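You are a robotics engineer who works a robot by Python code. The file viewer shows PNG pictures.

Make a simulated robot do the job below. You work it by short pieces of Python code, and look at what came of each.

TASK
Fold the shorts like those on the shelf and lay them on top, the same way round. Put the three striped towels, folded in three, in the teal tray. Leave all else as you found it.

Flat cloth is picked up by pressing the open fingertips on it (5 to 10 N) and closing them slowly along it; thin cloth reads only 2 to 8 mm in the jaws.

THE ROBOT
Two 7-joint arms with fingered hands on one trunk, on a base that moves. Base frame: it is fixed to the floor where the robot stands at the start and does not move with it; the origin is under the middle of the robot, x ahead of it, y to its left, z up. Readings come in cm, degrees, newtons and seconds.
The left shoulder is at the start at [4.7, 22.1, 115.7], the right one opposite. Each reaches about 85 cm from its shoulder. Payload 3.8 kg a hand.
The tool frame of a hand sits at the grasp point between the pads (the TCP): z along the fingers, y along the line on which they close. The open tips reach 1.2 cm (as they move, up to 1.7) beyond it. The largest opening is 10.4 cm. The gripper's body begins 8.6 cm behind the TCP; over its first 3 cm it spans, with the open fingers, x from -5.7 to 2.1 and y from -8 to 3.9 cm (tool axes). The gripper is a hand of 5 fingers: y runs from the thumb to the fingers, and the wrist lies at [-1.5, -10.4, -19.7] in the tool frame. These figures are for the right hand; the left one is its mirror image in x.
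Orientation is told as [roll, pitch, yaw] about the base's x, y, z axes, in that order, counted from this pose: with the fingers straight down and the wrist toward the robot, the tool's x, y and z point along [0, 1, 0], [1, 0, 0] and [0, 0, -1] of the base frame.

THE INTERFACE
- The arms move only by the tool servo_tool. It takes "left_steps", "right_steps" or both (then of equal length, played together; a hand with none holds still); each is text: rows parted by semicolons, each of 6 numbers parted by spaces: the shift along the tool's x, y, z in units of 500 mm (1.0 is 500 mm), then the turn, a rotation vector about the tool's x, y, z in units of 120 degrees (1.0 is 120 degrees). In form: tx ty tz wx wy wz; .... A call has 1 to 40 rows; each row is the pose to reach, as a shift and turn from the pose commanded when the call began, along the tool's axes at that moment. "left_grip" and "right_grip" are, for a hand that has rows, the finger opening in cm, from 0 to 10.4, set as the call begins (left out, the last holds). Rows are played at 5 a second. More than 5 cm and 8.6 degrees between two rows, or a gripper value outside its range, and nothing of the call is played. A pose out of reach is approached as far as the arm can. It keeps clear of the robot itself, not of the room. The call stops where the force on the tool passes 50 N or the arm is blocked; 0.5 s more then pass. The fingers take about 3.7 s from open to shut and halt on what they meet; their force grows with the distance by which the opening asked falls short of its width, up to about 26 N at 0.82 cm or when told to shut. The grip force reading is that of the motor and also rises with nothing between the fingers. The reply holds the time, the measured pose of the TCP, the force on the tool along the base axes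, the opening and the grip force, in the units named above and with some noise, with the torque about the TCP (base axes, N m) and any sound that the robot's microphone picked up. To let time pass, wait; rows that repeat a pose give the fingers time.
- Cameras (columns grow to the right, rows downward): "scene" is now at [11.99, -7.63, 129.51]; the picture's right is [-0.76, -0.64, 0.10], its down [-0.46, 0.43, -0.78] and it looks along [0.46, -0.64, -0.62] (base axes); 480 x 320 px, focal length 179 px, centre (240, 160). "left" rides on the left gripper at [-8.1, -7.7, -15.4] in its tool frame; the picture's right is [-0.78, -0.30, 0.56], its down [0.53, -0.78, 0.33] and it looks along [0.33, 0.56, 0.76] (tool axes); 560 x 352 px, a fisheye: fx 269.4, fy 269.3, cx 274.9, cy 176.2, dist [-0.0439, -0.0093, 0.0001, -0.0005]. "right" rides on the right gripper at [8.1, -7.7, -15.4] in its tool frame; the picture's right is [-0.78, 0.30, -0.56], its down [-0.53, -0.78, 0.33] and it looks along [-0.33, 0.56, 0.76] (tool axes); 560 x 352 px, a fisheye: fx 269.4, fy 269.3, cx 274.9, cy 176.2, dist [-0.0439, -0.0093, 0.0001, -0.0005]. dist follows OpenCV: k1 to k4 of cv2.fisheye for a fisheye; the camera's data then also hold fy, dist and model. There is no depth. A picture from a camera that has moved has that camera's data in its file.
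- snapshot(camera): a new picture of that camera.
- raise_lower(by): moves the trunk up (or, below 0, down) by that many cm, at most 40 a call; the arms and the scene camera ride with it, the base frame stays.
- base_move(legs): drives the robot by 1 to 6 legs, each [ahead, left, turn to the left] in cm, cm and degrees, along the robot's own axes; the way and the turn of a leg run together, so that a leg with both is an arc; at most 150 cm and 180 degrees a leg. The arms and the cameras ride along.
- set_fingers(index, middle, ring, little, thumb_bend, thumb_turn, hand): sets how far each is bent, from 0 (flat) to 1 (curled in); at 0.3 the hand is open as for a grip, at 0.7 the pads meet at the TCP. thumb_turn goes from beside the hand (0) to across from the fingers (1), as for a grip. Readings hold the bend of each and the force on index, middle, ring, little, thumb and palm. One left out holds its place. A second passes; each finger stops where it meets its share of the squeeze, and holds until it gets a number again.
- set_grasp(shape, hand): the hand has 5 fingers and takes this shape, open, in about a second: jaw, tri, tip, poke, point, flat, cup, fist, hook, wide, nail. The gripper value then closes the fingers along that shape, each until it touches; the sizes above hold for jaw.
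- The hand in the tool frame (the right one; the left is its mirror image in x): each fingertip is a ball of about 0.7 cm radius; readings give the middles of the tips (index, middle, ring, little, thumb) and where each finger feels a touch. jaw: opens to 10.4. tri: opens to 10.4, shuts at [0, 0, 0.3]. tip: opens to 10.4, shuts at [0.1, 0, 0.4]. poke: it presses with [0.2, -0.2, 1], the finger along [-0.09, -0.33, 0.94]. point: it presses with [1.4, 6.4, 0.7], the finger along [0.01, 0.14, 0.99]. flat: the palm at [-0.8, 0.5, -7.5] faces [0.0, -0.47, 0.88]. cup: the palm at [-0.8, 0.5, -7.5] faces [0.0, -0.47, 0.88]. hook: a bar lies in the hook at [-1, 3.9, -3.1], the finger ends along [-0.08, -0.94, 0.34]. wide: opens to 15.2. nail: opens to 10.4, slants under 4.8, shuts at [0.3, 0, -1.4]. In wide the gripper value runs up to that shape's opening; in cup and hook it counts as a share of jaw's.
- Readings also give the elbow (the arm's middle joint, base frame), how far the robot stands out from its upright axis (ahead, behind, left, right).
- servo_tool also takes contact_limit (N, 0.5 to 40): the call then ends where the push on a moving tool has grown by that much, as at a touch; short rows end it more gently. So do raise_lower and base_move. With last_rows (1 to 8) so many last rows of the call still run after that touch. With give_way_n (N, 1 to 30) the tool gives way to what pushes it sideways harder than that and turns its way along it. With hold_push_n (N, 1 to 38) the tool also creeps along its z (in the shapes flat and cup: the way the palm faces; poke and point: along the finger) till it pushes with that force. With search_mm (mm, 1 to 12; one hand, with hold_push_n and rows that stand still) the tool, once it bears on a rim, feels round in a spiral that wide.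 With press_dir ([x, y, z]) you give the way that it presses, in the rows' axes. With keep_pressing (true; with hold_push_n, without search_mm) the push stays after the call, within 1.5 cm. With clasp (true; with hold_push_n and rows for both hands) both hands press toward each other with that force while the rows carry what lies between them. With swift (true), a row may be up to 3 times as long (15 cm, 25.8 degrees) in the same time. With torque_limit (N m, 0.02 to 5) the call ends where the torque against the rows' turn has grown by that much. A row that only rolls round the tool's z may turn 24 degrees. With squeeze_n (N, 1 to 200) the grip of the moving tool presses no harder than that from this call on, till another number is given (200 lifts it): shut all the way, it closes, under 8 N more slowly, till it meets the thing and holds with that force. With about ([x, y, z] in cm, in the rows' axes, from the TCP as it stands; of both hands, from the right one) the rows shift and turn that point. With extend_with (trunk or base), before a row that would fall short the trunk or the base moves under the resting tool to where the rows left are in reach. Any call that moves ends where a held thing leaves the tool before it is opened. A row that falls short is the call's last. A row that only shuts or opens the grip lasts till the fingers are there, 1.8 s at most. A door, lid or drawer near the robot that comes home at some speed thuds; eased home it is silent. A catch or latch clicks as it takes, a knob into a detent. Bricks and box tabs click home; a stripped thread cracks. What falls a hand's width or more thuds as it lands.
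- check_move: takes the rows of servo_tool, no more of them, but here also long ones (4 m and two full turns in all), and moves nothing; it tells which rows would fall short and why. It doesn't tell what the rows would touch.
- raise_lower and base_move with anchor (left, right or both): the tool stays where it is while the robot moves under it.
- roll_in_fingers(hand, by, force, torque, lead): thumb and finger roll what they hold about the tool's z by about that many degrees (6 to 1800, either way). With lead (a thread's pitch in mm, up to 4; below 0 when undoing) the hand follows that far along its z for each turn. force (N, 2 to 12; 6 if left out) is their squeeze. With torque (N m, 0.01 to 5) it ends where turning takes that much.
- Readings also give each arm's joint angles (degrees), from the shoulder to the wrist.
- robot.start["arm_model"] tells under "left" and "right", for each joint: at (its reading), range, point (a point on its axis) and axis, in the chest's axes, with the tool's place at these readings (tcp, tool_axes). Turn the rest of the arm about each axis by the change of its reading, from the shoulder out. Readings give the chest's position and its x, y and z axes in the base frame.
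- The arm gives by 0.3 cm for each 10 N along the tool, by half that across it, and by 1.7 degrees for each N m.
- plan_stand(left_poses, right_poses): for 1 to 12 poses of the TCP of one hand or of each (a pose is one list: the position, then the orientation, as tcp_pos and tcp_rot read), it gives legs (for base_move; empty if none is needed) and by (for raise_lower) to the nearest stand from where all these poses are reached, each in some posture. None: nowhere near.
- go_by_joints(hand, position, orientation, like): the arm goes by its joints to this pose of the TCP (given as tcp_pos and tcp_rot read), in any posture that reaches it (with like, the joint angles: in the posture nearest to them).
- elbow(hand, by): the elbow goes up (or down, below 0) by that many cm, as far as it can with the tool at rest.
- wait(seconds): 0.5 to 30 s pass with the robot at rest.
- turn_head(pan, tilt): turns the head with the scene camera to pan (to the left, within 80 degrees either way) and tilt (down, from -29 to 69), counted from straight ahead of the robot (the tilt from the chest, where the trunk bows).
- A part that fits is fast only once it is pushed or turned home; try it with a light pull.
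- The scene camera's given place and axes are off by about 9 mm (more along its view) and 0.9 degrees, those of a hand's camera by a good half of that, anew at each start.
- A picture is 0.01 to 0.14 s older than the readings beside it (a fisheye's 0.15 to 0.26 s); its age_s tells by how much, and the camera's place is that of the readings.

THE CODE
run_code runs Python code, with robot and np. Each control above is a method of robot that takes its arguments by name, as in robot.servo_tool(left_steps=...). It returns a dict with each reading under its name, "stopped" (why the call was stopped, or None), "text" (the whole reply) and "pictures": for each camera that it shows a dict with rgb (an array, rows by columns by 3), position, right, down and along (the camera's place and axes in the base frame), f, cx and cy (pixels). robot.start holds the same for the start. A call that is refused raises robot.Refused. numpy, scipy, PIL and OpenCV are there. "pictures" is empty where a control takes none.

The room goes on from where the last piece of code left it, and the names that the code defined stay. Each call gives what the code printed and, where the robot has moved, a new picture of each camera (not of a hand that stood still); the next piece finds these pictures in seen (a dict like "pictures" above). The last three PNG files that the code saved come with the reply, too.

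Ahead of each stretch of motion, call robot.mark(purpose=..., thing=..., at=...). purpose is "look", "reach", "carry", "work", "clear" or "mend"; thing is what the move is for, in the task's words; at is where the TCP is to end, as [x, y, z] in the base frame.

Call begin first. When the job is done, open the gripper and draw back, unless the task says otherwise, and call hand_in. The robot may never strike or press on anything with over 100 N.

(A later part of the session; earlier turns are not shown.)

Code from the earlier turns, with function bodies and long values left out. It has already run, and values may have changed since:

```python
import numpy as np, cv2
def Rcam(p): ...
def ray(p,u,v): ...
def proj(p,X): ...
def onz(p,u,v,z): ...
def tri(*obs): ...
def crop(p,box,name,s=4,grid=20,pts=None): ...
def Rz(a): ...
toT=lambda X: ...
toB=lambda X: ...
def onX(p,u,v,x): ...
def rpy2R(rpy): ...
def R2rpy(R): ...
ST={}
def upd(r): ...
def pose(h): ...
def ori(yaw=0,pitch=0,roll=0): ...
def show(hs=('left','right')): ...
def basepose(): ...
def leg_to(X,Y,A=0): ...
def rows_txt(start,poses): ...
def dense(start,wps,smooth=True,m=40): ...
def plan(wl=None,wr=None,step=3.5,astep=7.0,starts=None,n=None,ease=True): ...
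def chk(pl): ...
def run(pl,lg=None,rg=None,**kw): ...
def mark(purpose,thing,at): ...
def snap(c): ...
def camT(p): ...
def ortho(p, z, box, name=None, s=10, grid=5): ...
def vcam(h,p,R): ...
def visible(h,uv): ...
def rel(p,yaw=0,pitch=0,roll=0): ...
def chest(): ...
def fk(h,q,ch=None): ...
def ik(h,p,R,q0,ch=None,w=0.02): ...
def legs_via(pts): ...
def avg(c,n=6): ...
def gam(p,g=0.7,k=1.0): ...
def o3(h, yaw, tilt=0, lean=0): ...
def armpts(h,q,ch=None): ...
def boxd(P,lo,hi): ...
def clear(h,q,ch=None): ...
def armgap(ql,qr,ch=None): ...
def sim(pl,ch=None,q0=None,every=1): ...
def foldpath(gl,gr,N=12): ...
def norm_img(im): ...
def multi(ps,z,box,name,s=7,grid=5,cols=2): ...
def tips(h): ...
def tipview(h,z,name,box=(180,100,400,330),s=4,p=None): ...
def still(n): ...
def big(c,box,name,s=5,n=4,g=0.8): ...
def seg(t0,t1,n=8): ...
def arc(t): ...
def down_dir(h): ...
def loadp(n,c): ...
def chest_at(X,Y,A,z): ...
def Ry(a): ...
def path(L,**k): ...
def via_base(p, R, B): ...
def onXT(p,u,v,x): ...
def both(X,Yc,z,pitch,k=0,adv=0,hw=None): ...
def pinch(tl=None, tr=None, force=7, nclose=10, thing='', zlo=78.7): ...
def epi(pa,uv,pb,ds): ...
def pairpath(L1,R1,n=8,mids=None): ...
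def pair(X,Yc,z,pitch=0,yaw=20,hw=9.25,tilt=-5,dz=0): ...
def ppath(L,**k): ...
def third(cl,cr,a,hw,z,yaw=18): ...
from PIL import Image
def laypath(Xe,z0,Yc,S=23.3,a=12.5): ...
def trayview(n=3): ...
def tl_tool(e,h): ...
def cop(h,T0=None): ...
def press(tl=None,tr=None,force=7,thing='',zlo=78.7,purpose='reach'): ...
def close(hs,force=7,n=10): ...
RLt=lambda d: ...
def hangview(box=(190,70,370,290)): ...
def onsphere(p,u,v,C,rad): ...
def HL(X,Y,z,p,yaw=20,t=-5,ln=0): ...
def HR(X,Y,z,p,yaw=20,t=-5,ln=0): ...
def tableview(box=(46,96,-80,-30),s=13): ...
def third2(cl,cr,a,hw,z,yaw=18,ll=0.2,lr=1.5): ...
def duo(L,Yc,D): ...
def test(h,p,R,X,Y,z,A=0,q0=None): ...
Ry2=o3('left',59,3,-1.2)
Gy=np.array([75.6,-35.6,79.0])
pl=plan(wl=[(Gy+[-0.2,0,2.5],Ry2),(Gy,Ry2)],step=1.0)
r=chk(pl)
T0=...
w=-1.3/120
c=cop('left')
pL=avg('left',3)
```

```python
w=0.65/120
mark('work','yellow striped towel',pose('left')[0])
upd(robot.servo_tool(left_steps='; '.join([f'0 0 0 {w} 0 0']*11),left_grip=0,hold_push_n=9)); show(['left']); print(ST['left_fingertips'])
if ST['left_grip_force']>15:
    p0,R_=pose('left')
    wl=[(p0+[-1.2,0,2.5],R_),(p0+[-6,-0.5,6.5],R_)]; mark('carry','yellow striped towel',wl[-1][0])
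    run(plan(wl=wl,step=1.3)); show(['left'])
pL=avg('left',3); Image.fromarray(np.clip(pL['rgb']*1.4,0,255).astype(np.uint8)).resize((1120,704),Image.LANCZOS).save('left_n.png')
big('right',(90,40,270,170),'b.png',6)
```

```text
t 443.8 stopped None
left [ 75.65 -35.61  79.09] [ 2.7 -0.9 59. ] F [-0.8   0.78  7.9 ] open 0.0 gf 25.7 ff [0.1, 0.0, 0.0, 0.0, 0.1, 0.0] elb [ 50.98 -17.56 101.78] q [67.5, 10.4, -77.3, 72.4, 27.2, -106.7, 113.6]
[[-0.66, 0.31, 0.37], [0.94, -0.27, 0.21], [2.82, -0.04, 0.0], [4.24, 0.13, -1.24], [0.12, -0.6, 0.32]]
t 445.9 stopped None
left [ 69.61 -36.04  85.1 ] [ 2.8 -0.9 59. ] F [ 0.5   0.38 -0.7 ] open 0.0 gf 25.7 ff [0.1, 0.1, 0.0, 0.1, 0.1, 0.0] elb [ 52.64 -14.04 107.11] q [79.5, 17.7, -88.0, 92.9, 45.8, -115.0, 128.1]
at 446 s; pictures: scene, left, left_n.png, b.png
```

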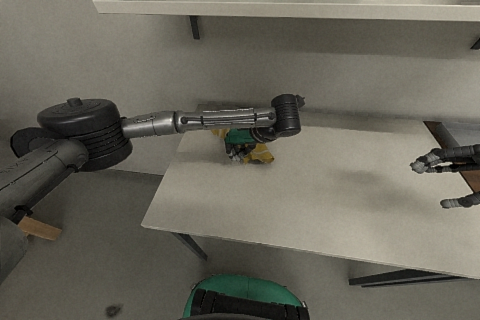

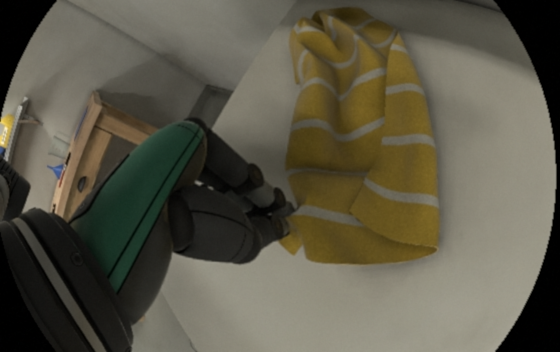

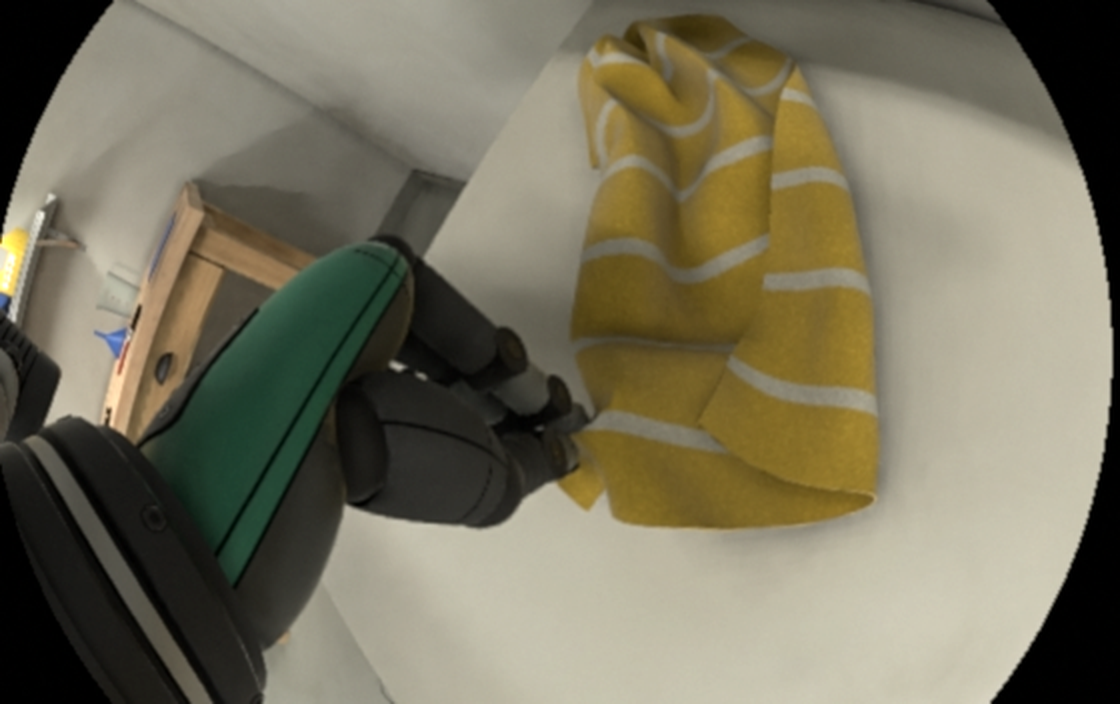

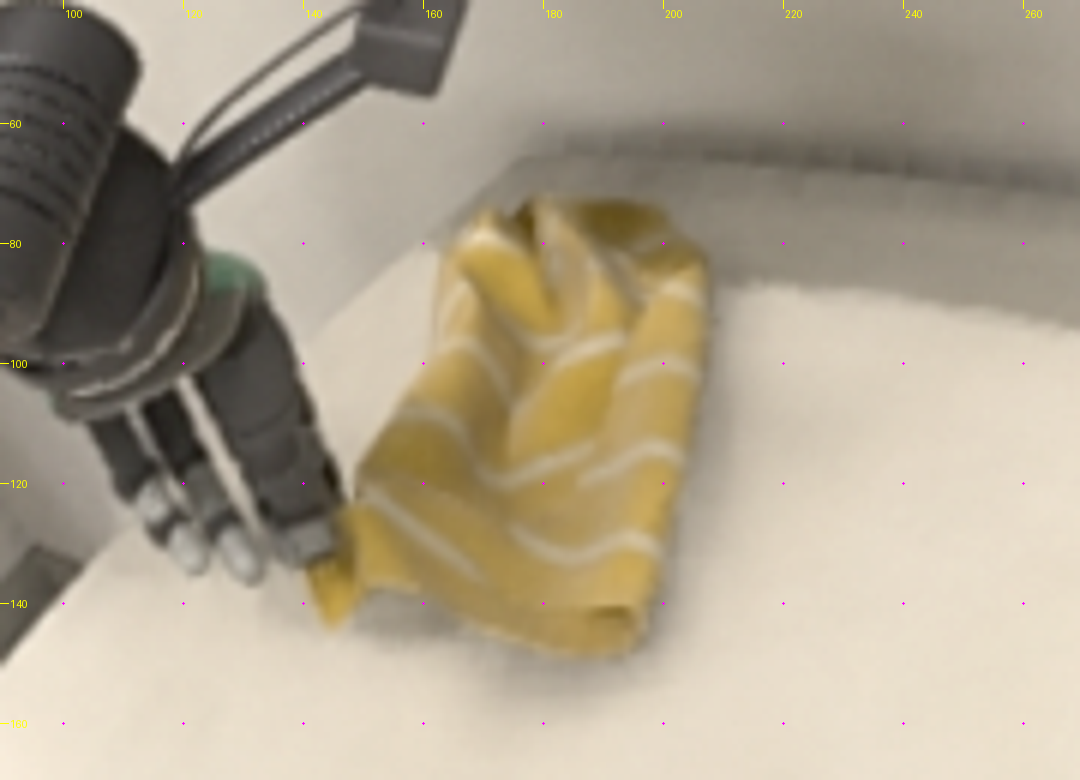

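```python
wl=[([63,-38.5,89],o3('left',42,-2,0)),([59,-41,95],o3('left',25,-4,0))]
pl=plan(wl=wl,step=2.6,astep=6); r=chk(pl); q=sim(pl,every=3)
if 'short' not in r['text']:
    mark('carry','yellow striped towel',[58,-43,124.5]); run(pl); upd(robot.raise_lower(by=12)); show(); print(chest()[0])
    wl=[([58.5,-42.5,116],Ry(-8)@o3('left',8,-4,0)),([58,-43,124.5],Ry(-15)@o3('left',-8,-4,0))]
    pl=plan(wl=wl,step=2.6,astep=6); r=chk(pl); q=sim(pl,every=3)
    if 'short' not in r['text']:
        run(pl); upd(robot.wait(seconds=2)); show(); ps=hangview((190,70,370,290))
```

```text
every row is in reach
left fingertips at the last pose, as now bent (base frame): [[42.9, -58.7, 94.6], [42.2, -57.0, 94.6], [42.1, -55.2, 94.8], [42.1, -53.6, 95.9], [42.1, -58.0, 94.8]]
0  | l [ 69 -36  86] e0.0 q[  80   19  -88   97   46 -115  128] el[ 53 -13 107] c[ 8.7 12.7 28.9] gap 23.8
3  | l [ 63 -38  89] e0.0 q[  82   24  -89  116   46 -115  128] el[ 52 -11 109] c[11.7 15.8 36. ] gap 22.3
6  | l [ 60 -41  94] e0.0 q[  87   25  -86  127   49 -114  121] el[ 53 -10 111] c[11.7 21.  39.3] gap 19.9
7  | l [ 59 -41  95] e0.0 q[  87   25  -85  128   49 -114  120] el[ 53 -10 111] c[11.6 21.9 39.8] gap 19.5
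t 450.3 stopped None
left [ 58.97 -41.03 106.93] [-3.7 -0.3 24.9] F [-0.07  0.51 -0.7 ] open 0.0 gf 26.2 ff [0.0, 0.0, 0.1, 0.1, 0.0, 0.0] elb [ 49.02 -10.64 120.49] q [73.9, 24.5, -79.1, 123.7, 41.3, -115.2, 110.6]
right [ 57.92 -74.16 108.08] [44.8  0.4 10. ] F [-0.09 -0.03  0.6 ] open 6.7 gf 0.0 ff [0.1, 0.1, 0.0, 0.0, 0.1, 0.1] elb [ 21.32 -84.04 106.9 ] q [-7.3, 39.8, 32.7, 113.0, 91.6, -86.9, 8.7]
[ 18.38 -42.05 128.5 ]
every row is in reach
left fingertips at the last pose, as now bent (base frame): [[41.1, -60.4, 124.2], [41.3, -58.6, 124.2], [42.2, -57.0, 124.5], [42.8, -55.5, 125.6], [40.9, -59.3, 124.3]]
0  | l [ 59 -41 108] e0.0 q[  75   25  -79  125   42 -115  109] el[ 49 -10 121] c[ 7.5 35.  39.9] gap 21.2
3  | l [ 59 -42 116] e0.0 q[  83   26  -73  130   45 -112   98] el[ 50 -10 125] c[ 6.6 41.  40.3] gap 21.4
6  | l [ 58 -43 123] e0.0 q[  89   28  -65  132   51 -108   83] el[ 50  -9 129] c[ 8.5 44.6 40.8] gap 20.8
7  | l [ 58 -43 124] e0.0 q[  91   28  -64  132   52 -107   81] el[ 49  -9 129] c[ 9.3 45.1 40.8] gap 20.8
t 454.9 stopped None
left [ 58.1  -42.92 124.64] [ -2.1 -14.5  -7.9] F [ 0.28  0.1  -0.7 ] open 0.0 gf 26.0 ff [0.0, 0.0, 0.1, 0.1, 0.1, 0.0] elb [ 47.34  -6.32 135.8 ] q [106.7, 33.4, -76.8, 131.8, 62.0, -95.5, 88.0]
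right [ 57.93 -74.17 108.24] [44.8  0.4 10. ] F [ 0.03 -0.09  0.6 ] open 6.7 gf 0.1 ff [0.1, 0.0, 0.0, 0.0, 0.0, 0.1] elb [ 21.46 -84.1  106.89] q [-7.2, 39.9, 32.7, 113.1, 91.6, -86.9, 8.8]
at 457 s; pictures: scene, right, left, a.png, left_n.png, right_n.png
```

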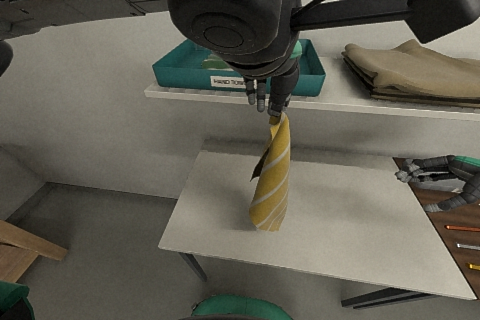

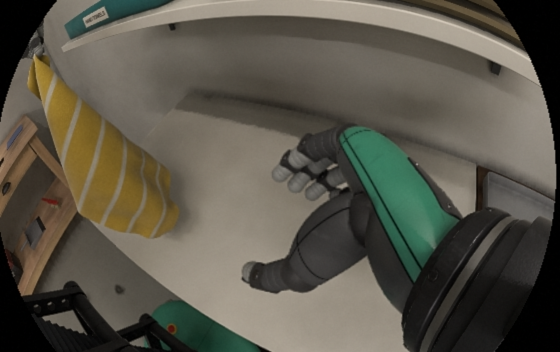

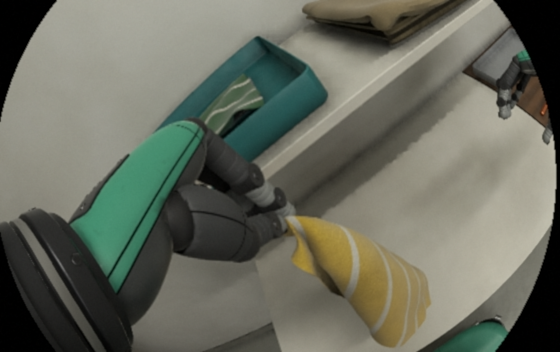

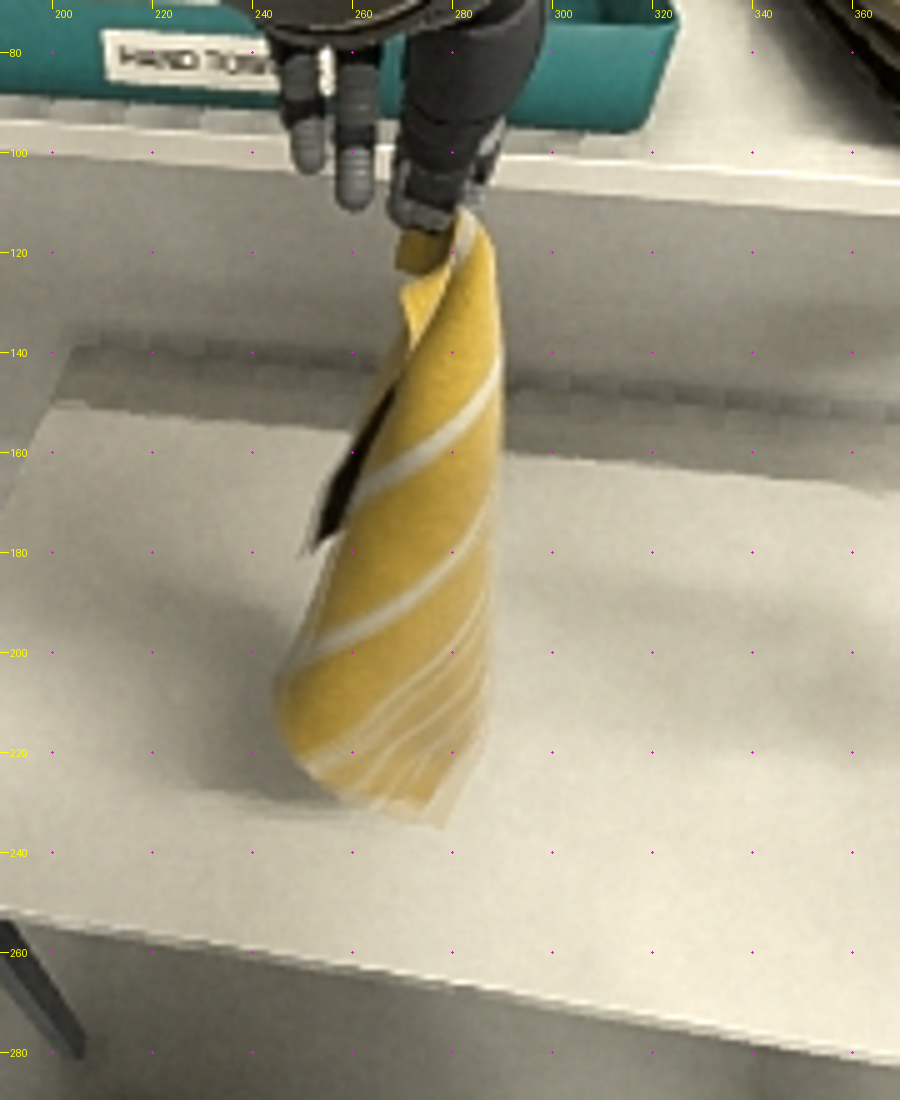

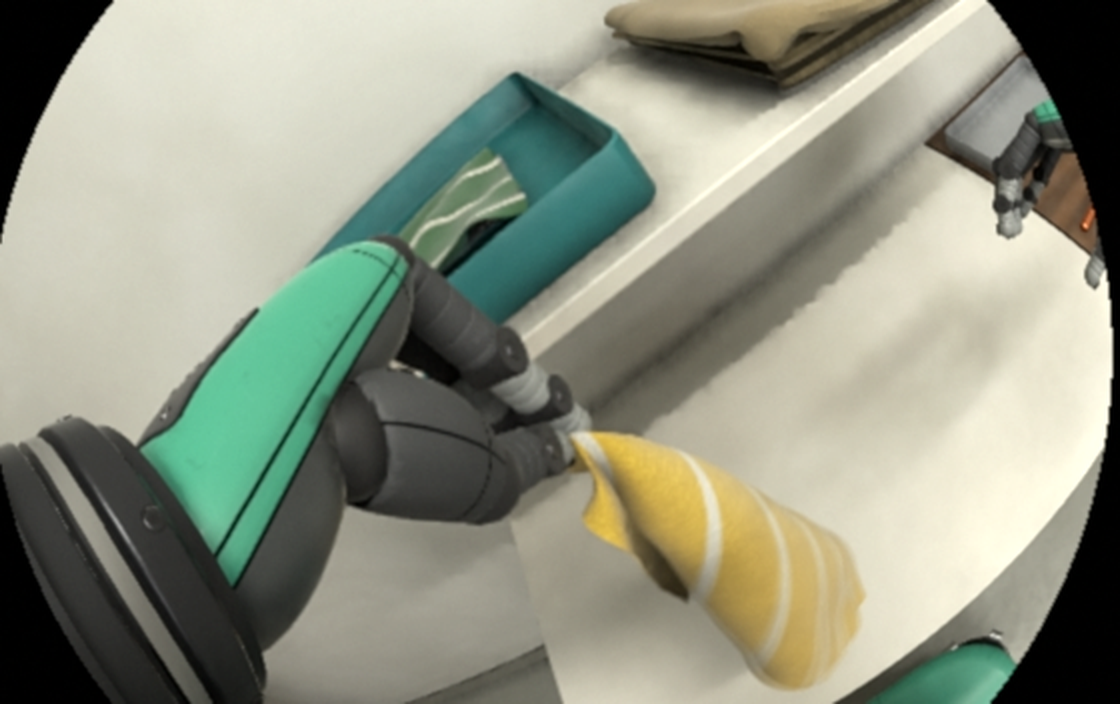

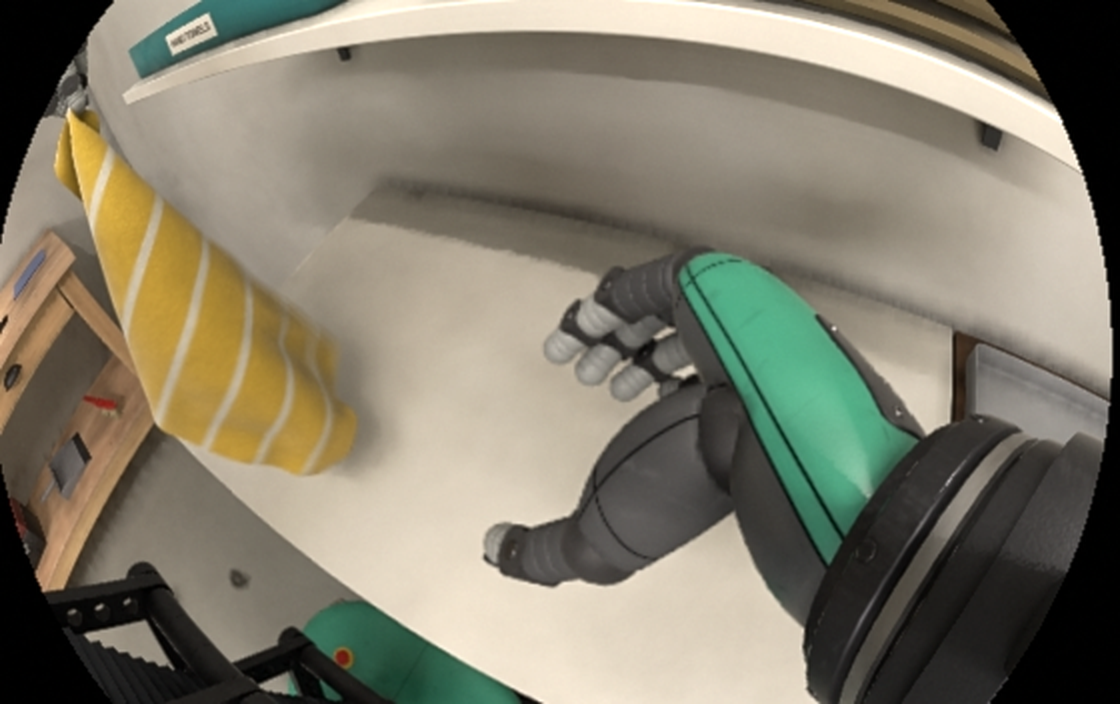

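```python
psn=big('scene',(230,100,310,245),'a.png',7,n=6,g=0.6); pL=big('left',(270,190,440,352),'bl.png',6,n=6,g=0.7)
print(pL['position'],psn['position'])
for a,b in (((250.5,180),(344,300)),((269.5,127),(292,258)),((260,169),(350,298)),((246,205),(380,338))): print(tri((psn,*a),(pL,*b)))
```

```text
[ 45.74 -48.93 137.76] [ 30.68 -40.84 140.94]
(array([ 57.98, -39.62, 104.78]), [0.01, 0.01])
(array([ 56.47, -42.39, 122.34]), [0.03, 0.03])
(array([ 55.41, -41.92, 111.94]), [0.43, 0.43])
(array([ 51.4 , -40.18, 102.85]), [1.09, 1.09])
at 458 s; pictures: a.png, bl.png
```

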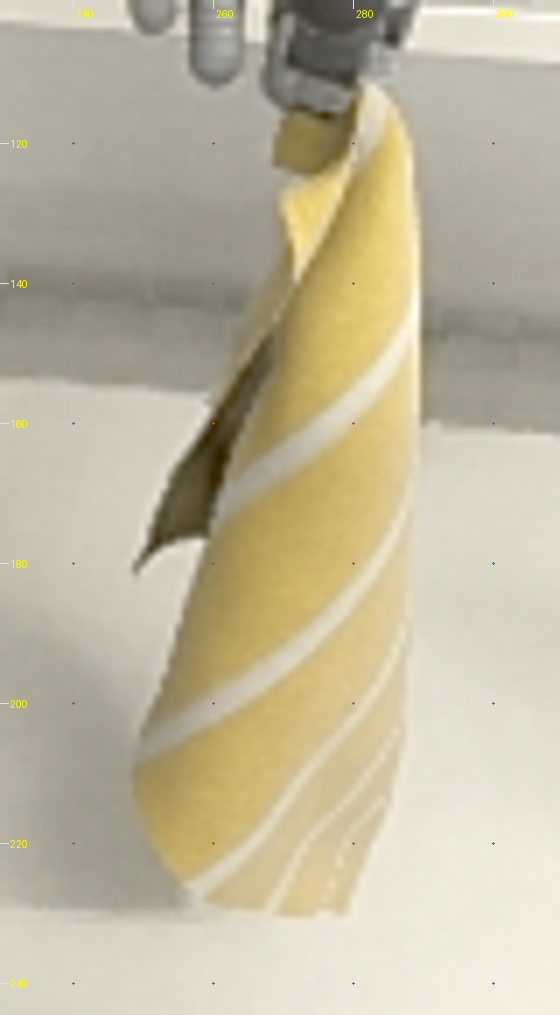

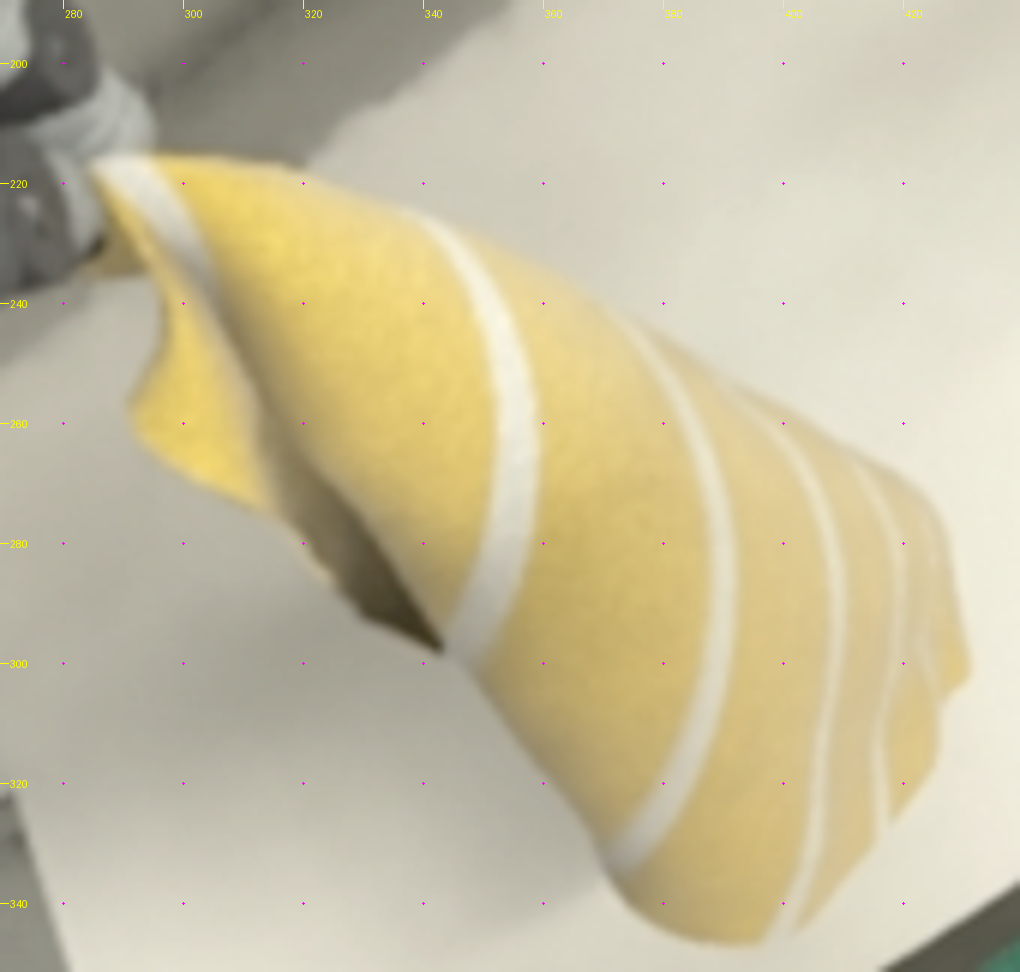

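```python
RL0=pose('left')[1]
Rr=o3('right',38,-45)
wl=[([56.5,-43,124.3],RLt(-40)),([54.5,-42.5,124],RLt(-80)),([52.5,-42,123.7],RLt(-120)),([51.5,-42,123.5],RLt(-162))]
wr=[([57.8,-72,108.5],o3('right',16,-45)),([57.3,-68,109.5],o3('right',23,-45)),([56.7,-64,110.5],o3('right',30,-45)),([56,-60,111.5],Rr)]
pl=plan(wl,wr,step=2.5,astep=6); r=chk(pl); q=sim(pl,every=4)
print('tray gap',boxd(armpts('left',q['left']),[71.5,-54,120],[102,-14,126]))
```

```text
every row is in reach
left fingertips at the last pose, as now bent (base frame): [[34.8, -55.7, 123.1], [34.9, -57.4, 123.1], [34.7, -59.2, 123.3], [34.5, -60.7, 124.5], [35.2, -56.6, 123.2]]
right fingertips at the last pose, as now bent (base frame): [[37.1, -72.9, 111.6], [37.5, -74.1, 110.4], [38.0, -75.4, 109.4], [38.8, -77.3, 109.3], [29.4, -76.1, 111.2]]
0  | l [ 58 -43 125] e0.0 q[106  35 -76 133  62 -93  85] el[ 47  -6 135] c[ 9.3 49.  40.8] | r [ 58 -74 108] e0.0 q[ -7  40  32 113  92 -87   9] el[ 22 -84 107] c[ 7.1 30.  39.8] gap 21.1
4  | l [ 57 -43 124] e0.0 q[100  46 -72 135  69 -73  60] el[ 44  -1 133] c[ 9.6 47.9 41.3] | r [ 58 -73 108] e0.0 q[ -5  41  30 113  93 -88   8] el[ 22 -84 107] c[ 6.8 29.8 39.6] gap 22.9
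8  | l [ 56 -43 124] e0.0 q[ 93  52 -67 131  87 -60  28] el[ 43   1 130] c[10.2 46.8 42.1] | r [ 58 -71 109] e0.0 q[ -4  41  27 113  94 -88   7] el[ 23 -84 107] c[ 6.4 29.6 39.3] gap 26.8
12  | l [ 55 -43 124] e0.0 q[ 86  50 -62 123 108 -61  -7] el[ 43   1 128] c[11.1 44.8 42.5] | r [ 57 -69 109] e0.0 q[ -1  42  23 114  95 -89   8] el[ 24 -84 107] c[ 6.  29.5 39.1] gap 25.4
16  | l [ 54 -42 124] e0.0 q[ 82  43 -59 112 123 -73 -33] el[ 45  -2 126] c[12.1 42.7 38.6] | r [ 57 -66 110] e0.0 q[  2  42  19 115  96 -89   8] el[ 25 -85 107] c[ 5.6 29.4 38.9] gap 22.9
20  | l [ 53 -42 124] e0.0 q[ 81  33 -58 101 131 -89 -51] el[ 48  -6 125] c[11.8 41.5 33.9] | r [ 57 -64 110] e0.0 q[  5  42  15 116  97 -90   9] el[ 26 -84 108] c[ 5.4 29.2 38.8] gap 20.6
24  | l [ 52 -42 124] e0.0 q[  83   22  -60   90  135 -105  -65] el[ 50 -11 126] c[ 9.9 41.7 30.5] | r [ 56 -62 111] e0.0 q[  9  42  10 117  97 -91  10] el[ 28 -84 108] c[ 5.2 28.8 38.7] gap 18.3
28  | l [ 52 -42 124] e0.0 q[  90   16  -69   82  142 -115  -81] el[ 51 -15 129] c[10.7 44.7 29.7] | r [ 56 -60 112] e0.0 q[ 12  42   6 117  98 -92  10] el[ 29 -84 108] c[ 5.  28.2 38.6] gap 16.5
tray gap 9.297319466380857
at 458 s; pictures: scene
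```

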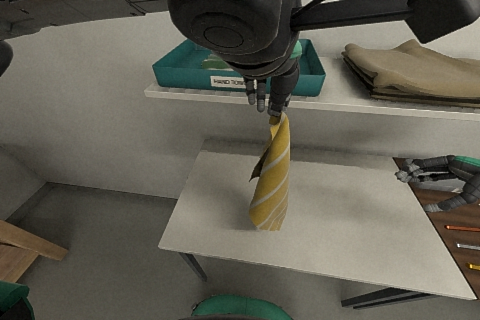

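```python
wl=[([56.5,-43,125.2],RLt(-40)),([54.5,-42.5,125.5],RLt(-80)),([52.5,-42,125.5],RLt(-120)),([51.5,-42,125.5],RLt(-160))]
pl=plan(wl,wr,step=2.5,astep=6); r=chk(pl)
if 'short' not in r['text']:
    mark('reach','yellow striped towel',wr[-1][0]); run(pl); upd(robot.wait(seconds=2.5)); show()
    pr=big('right',(70,40,290,300),'br.png',4,n=4,g=0.7); psn=big('scene',(215,115,330,275),'a.png',6,n=4,g=0.6)
```

```text
every row is in reach
left fingertips at the last pose, as now bent (base frame): [[34.8, -55.7, 125.1], [35.0, -57.4, 125.1], [34.8, -59.2, 125.3], [34.7, -60.8, 126.5], [35.2, -56.5, 125.2]]
right fingertips at the last pose, as now bent (base frame): [[37.1, -72.9, 111.6], [37.5, -74.1, 110.4], [38.0, -75.4, 109.4], [38.8, -77.3, 109.3], [29.4, -76.1, 111.2]]
t 466.9 stopped None
left [ 51.54 -41.94 125.44] [  -2.1  -14.3 -168. ] F [ 0.25  0.51 -0.8 ] open 0.0 gf 25.9 ff [0.0, 0.0, 0.1, 0.0, 0.0, 0.0] elb [ 51.27 -14.71 129.28] q [90.9, 15.7, -66.3, 81.8, 142.3, -115.5, -77.3]
right [ 56.   -60.   111.44] [44.8  0.1 38. ] F [-0.22 -0.29  0.3 ] open 6.7 gf 0.1 ff [0.1, 0.0, 0.1, 0.1, 0.0, 0.0] elb [ 29.05 -84.02 107.9 ] q [12.3, 42.2, 5.8, 116.8, 98.1, -91.2, 9.8]
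at 468 s; pictures: scene, right, left, br.png, a.png
```

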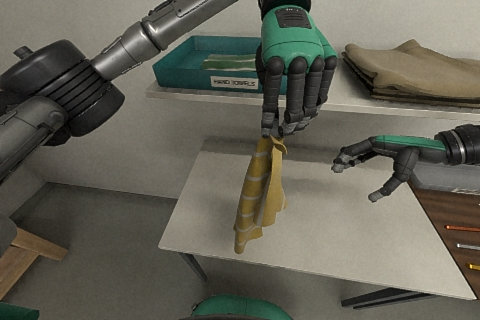

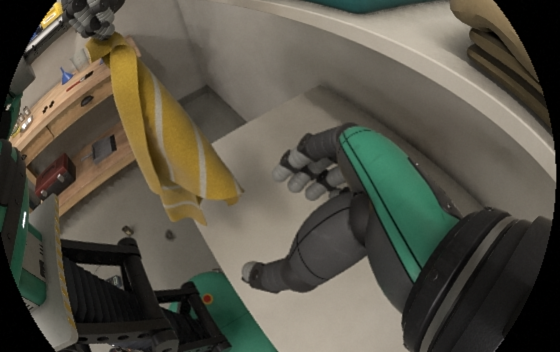

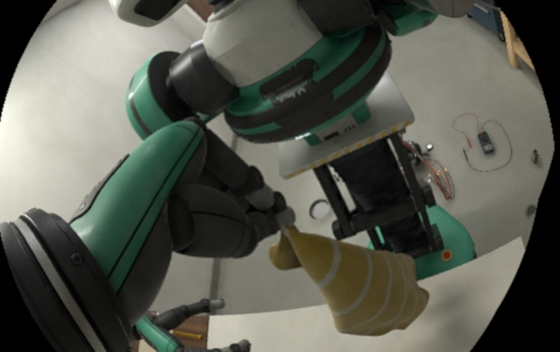

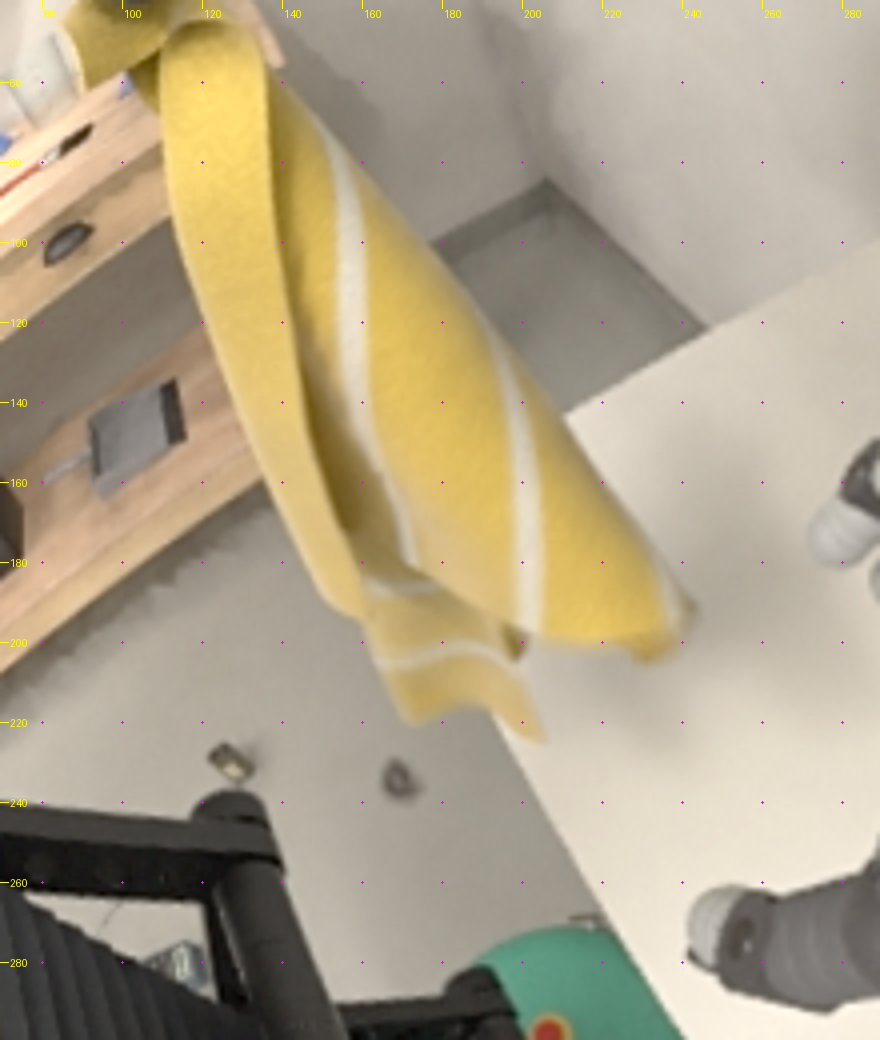

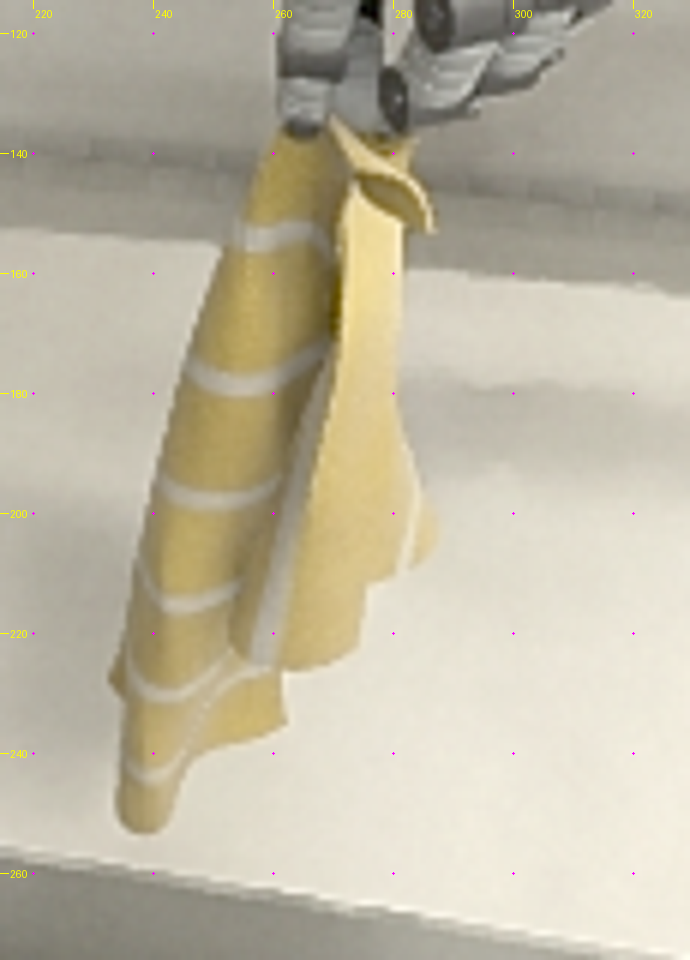

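```python
P0=pose('left')[0]
for nm,a,b in (('corner',(274,222),(160,193)),('s1',(258.5,225.5),(151,189)),('mid',(266,226),(153,190.5)),('s3 end',(281.5,210),(202,198)),('lobe',(287.5,203),(222,200)),('s2 end',(266,218),(173,181))):
    X,e=tri((psn,*a),(pr,*b)); print(nm,X,e,round(np.linalg.norm(X-P0),1))
for nm,uv in (('corner',(160,193)),('sil',(151,189)),('edge',(153,160)),('edge',(145,130)),('s2',(173,181)),('s3',(202,198))):
    for rad in ((20.5,21.5,22.5) if nm!='edge' else ((16.5,) if uv[1]>150 else (12,))): 
        X=onsphere(pr,*uv,P0,rad); print(nm,rad,np.round(X,1),np.round(proj(psn,X),1))
print(pr['position'])
big('scene',(245,160,300,240),'a.png',12,n=10,g=1.0); big('right',(125,130,215,215),'br.png',11,n=8,g=1.0)
```

```text
corner [ 47.94 -45.18 105.62] [0.58, 0.58] 20.4
s1 [ 46.97 -42.24 104.56] [0.3, 0.3] 21.4
mid [ 47.09 -43.62 105.16] [0.59, 0.59] 20.8
s3 end [ 52.14 -47.26 103.14] [0.47, 0.47] 22.9
lobe [ 54.19 -48.84 102.83] [0.32, 0.32] 23.8
s2 end [ 49.62 -43.51 104.29] [0.95, 0.95] 21.3
corner 20.5 [ 48.3 -44.4 105.3] [269.  217.7]
corner 21.5 [ 48.1 -43.3 104.3] [263.  220.3]
corner 22.5 [ 47.9 -42.2 103.2] [257.5 222.6]
sil 20.5 [ 47.4 -42.9 105.4] [261.6 220.8]
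sil 21.5 [ 47.2 -41.8 104.4] [255.8 223.3]
sil 22.5 [ 46.9 -40.7 103.5] [250.5 225.6]
edge 16.5 [ 49.8 -42.9 109.1] [263.8 201.4]
edge 12 [ 51.  -43.6 113.6] [270.1 183.9]
s2 20.5 [ 50.5 -43.5 105. ] [265.  208.7]
s2 21.5 [ 50.3 -42.4 104. ] [259.4 210.8]
s2 22.5 [ 50.2 -41.3 103. ] [254.3 212.8]
s3 20.5 [ 52.6 -49.9 106.6] [295.4 199.9]
s3 21.5 [ 52.6 -48.5 105. ] [287.6 203. ]
s3 22.5 [ 52.5 -47.3 103.6] [281.1 205.5]
[ 53.09 -68.78 128.15]
at 468 s; pictures: a.png, br.png
```

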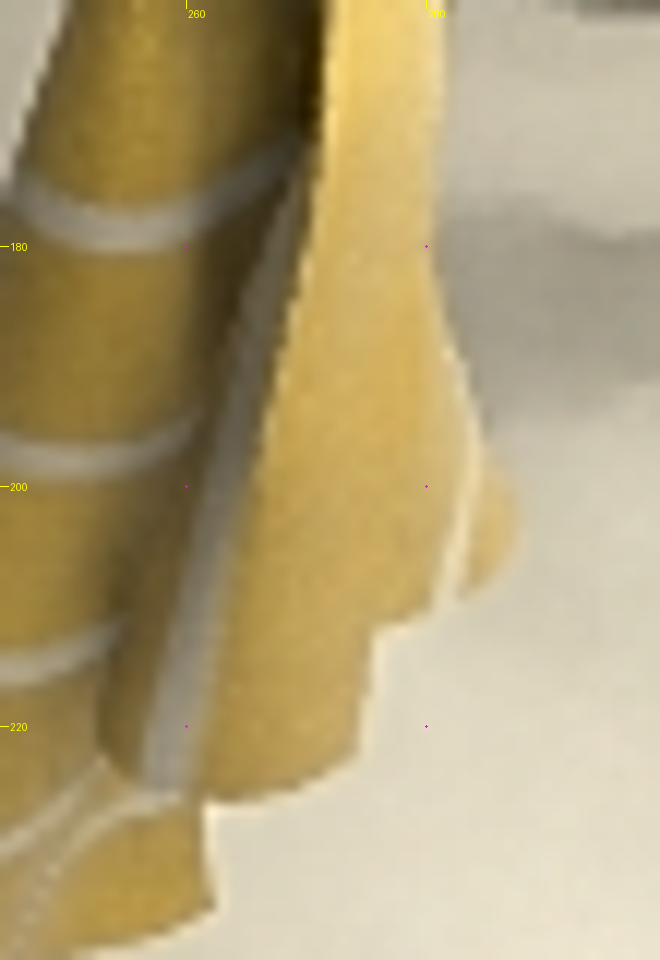

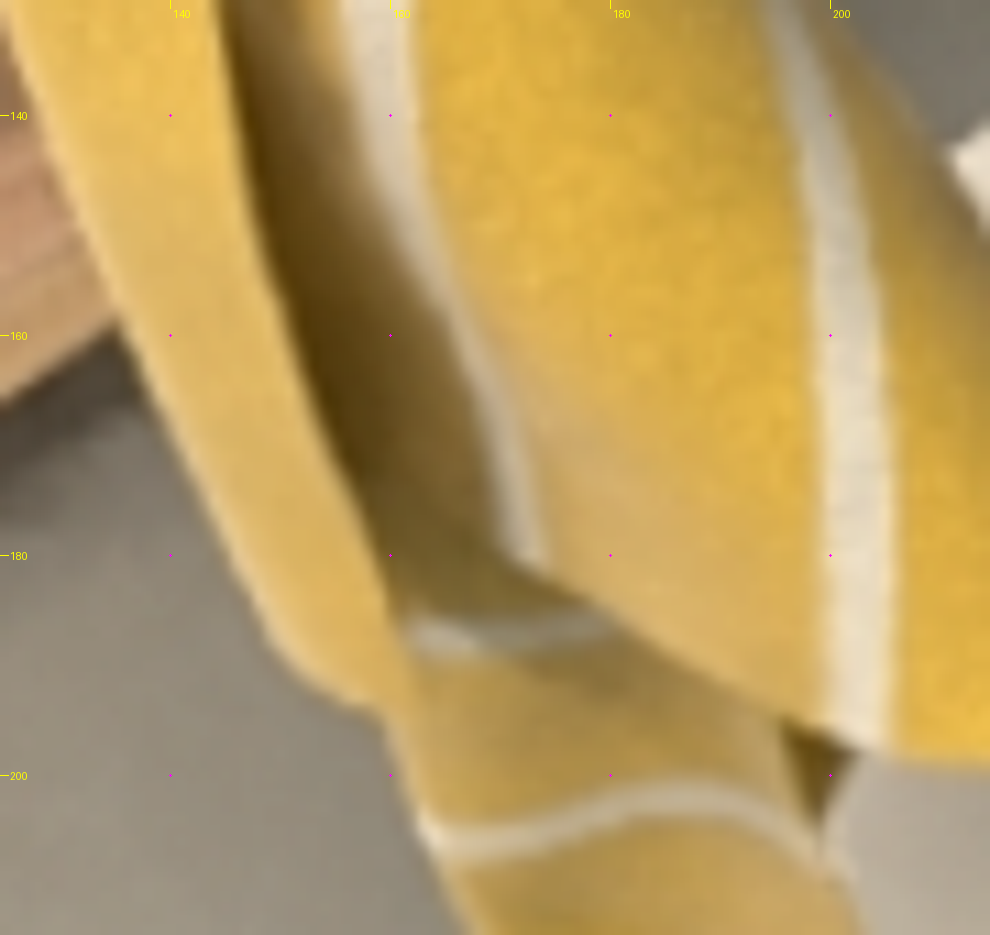

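```python
Rr=o3('right',30,-48); G=np.array([47.9,-43.6,107.0])
wr=[([51,-52.5,111],Rr),([48.9,-47.8,109.3],Rr)]
pl=plan(wr=wr+[(G,Rr)],step=1.2,astep=4); r=chk(pl); q=sim(pl,every=3)
if 'short' not in r['text']:
    mark('reach','yellow striped towel',G); run(plan(wr=wr,step=1.3,astep=4),rg=3.0); show(['right'])
    pr=avg('right',4); T=tips('right'); d=G-pose('right')[0]
    crop(dict(pr,rgb=np.clip(pr['rgb']*1.4,0,255).astype(np.uint8)),(160,100,360,320),'br.png',5,20,pts=list(T[[0,1,2,4]])+list(T[[0,1,2,4]]+d))
    psn=big('scene',(215,130,330,275),'a.png',7,n=4,g=0.8)
```

```text
every row is in reach
right fingertips at the last pose, as now bent (base frame): [[35.1, -55.3, 107.2], [35.3, -56.4, 105.9], [35.6, -57.8, 104.9], [36.1, -59.7, 104.7], [27.0, -57.4, 106.8]]
0  | r [ 56 -60 111] e0.0 q[ 11  42   6 118  98 -91  11] el[ 29 -84 108] c[ 5.4 28.4 39. ] gap 17.3
3  | r [ 54 -57 111] e0.0 q[  6  40   7 126  94 -87  16] el[ 27 -83 107] c[ 7.6 28.5 41.1] gap 15.1
6  | r [ 52 -54 111] e0.0 q[  1  39   7 133  90 -83  22] el[ 25 -83 106] c[ 9.7 28.6 43.3] gap 13.2
9  | r [ 50 -51 110] e0.0 q[ -2  37   4 138  85 -80  26] el[ 24 -82 105] c[11.6 28.4 45. ] gap 11.5
12  | r [ 49 -48 109] e0.0 q[ -3  36  -2 141  79 -77  29] el[ 23 -81 104] c[13.1 28.  46.4] gap 9.3
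15  | r [ 48 -45 108] e0.0 q[ -3  34  -9 142  71 -74  30] el[ 23 -80 104] c[14.2 27.1 47.1] gap 7.5
17  | r [ 48 -44 107] e0.0 q[ -3  33 -13 142  68 -73  31] el[ 23 -79 103] c[14.8 26.6 47.5] gap 6.9
t 470.7 stopped None
right [ 48.92 -47.81 109.33] [48.2 -0.4 29.8] F [-0.19 -0.38  0.5 ] open 2.99 gf 0.0 ff [0.0, 0.1, 0.1, 0.0, 0.0, 0.0] elb [ 23.23 -81.36 104.7 ] q [-3.0, 36.3, -2.3, 141.1, 78.5, -75.5, 28.9]
at 472 s; pictures: scene, right, br.png, a.png
```

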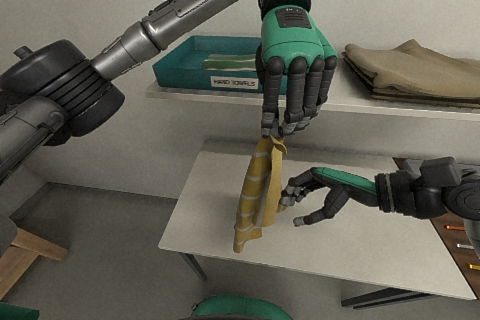

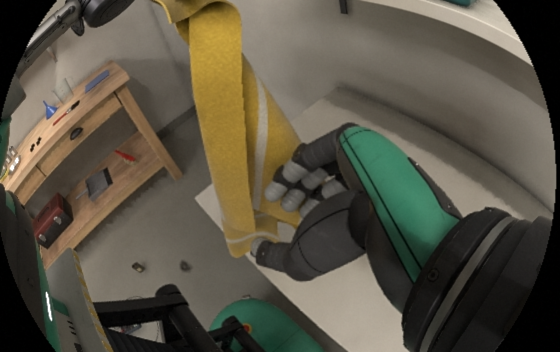

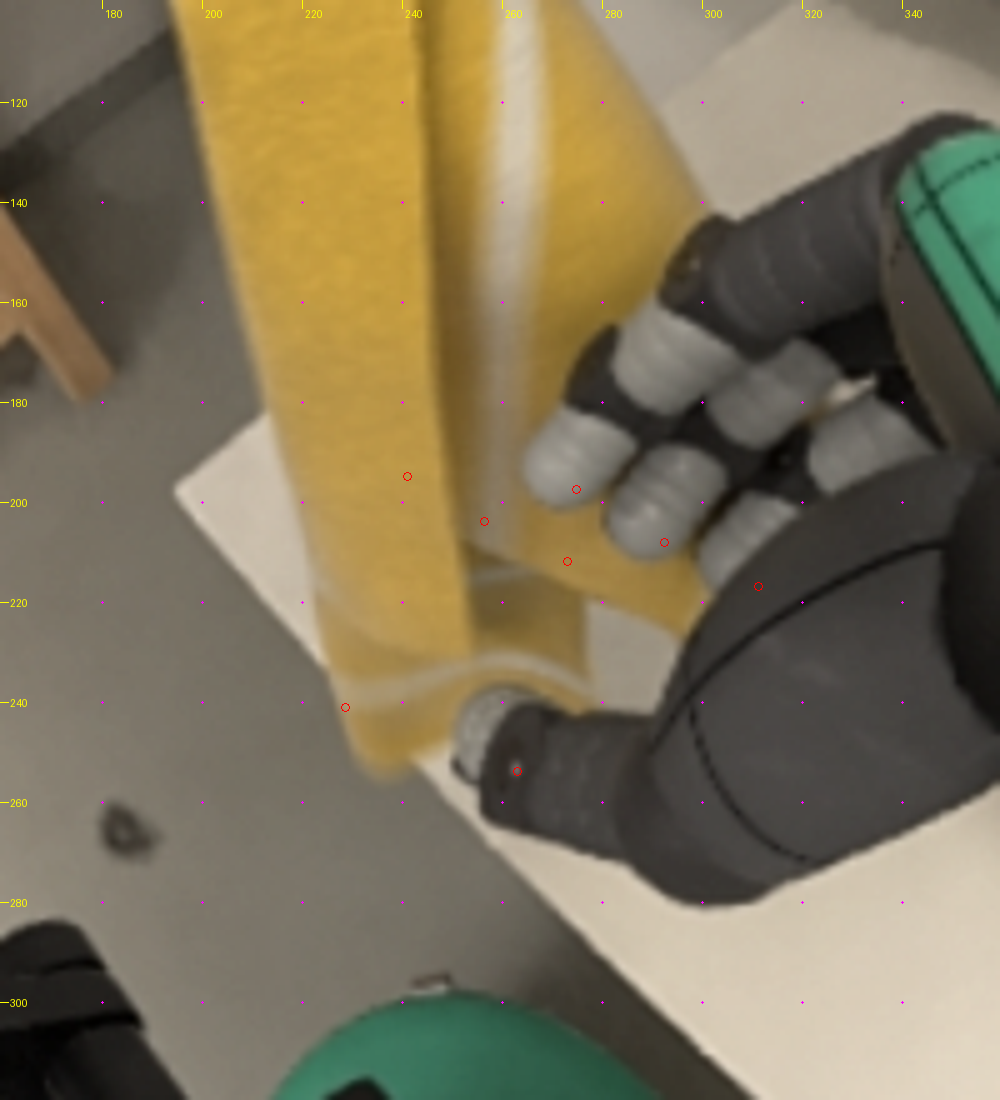

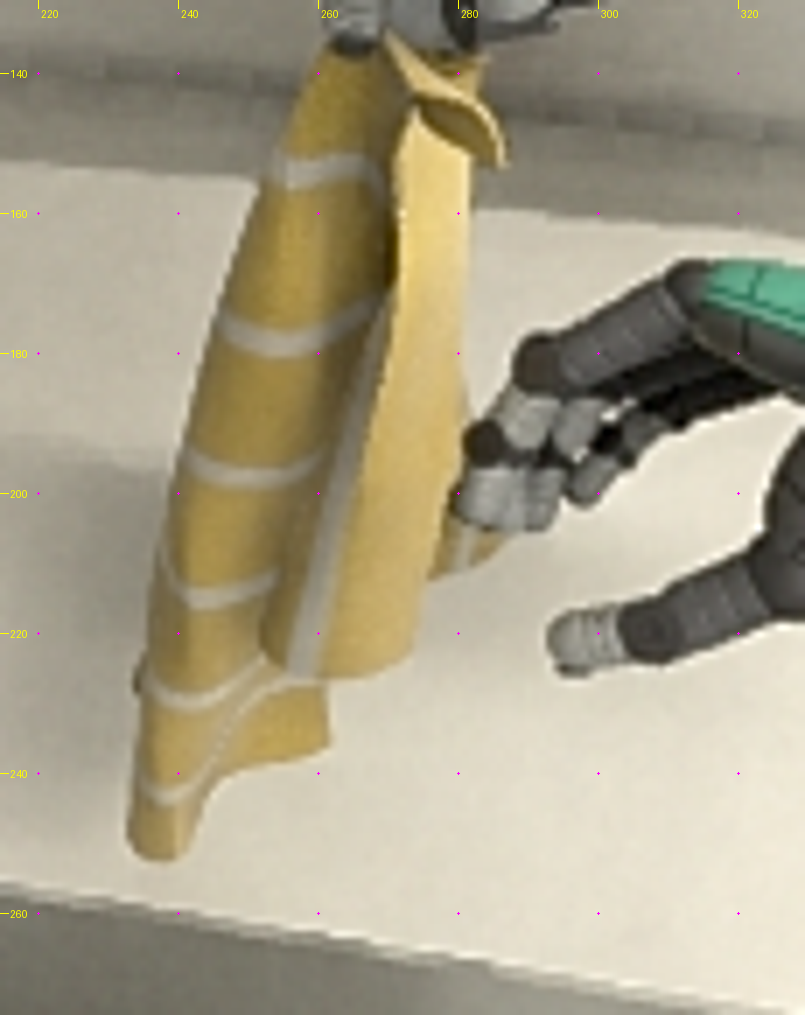

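```python
show()
ps=hangview()
print(np.round(tips('right'),1))
```

```text
t 470.7 stopped None
left [ 51.53 -41.95 125.44] [  -2.1  -14.3 -168. ] F [ 0.12  0.57 -0.8 ] open 0.0 gf 26.2 ff [0.0, 0.1, 0.0, 0.1, 0.0, 0.1] elb [ 51.27 -14.71 129.28] q [90.9, 15.6, -66.3, 81.8, 142.3, -115.5, -77.3]
right [ 48.92 -47.81 109.33] [48.2 -0.4 29.8] F [-0.19 -0.38  0.5 ] open 2.99 gf 0.0 ff [0.0, 0.1, 0.1, 0.0, 0.0, 0.0] elb [ 23.23 -81.36 104.7 ] q [-3.0, 36.3, -2.3, 141.1, 78.5, -75.5, 28.9]
[[ 50.5 -46.1 109.5]
 [ 51.1 -47.1 108.4]
 [ 51.9 -48.3 107.3]
 [ 52.9 -49.8 106.9]
 [ 46.9 -48.7 109.1]]
at 472 s; pictures: a.png, left_n.png, right_n.png
```

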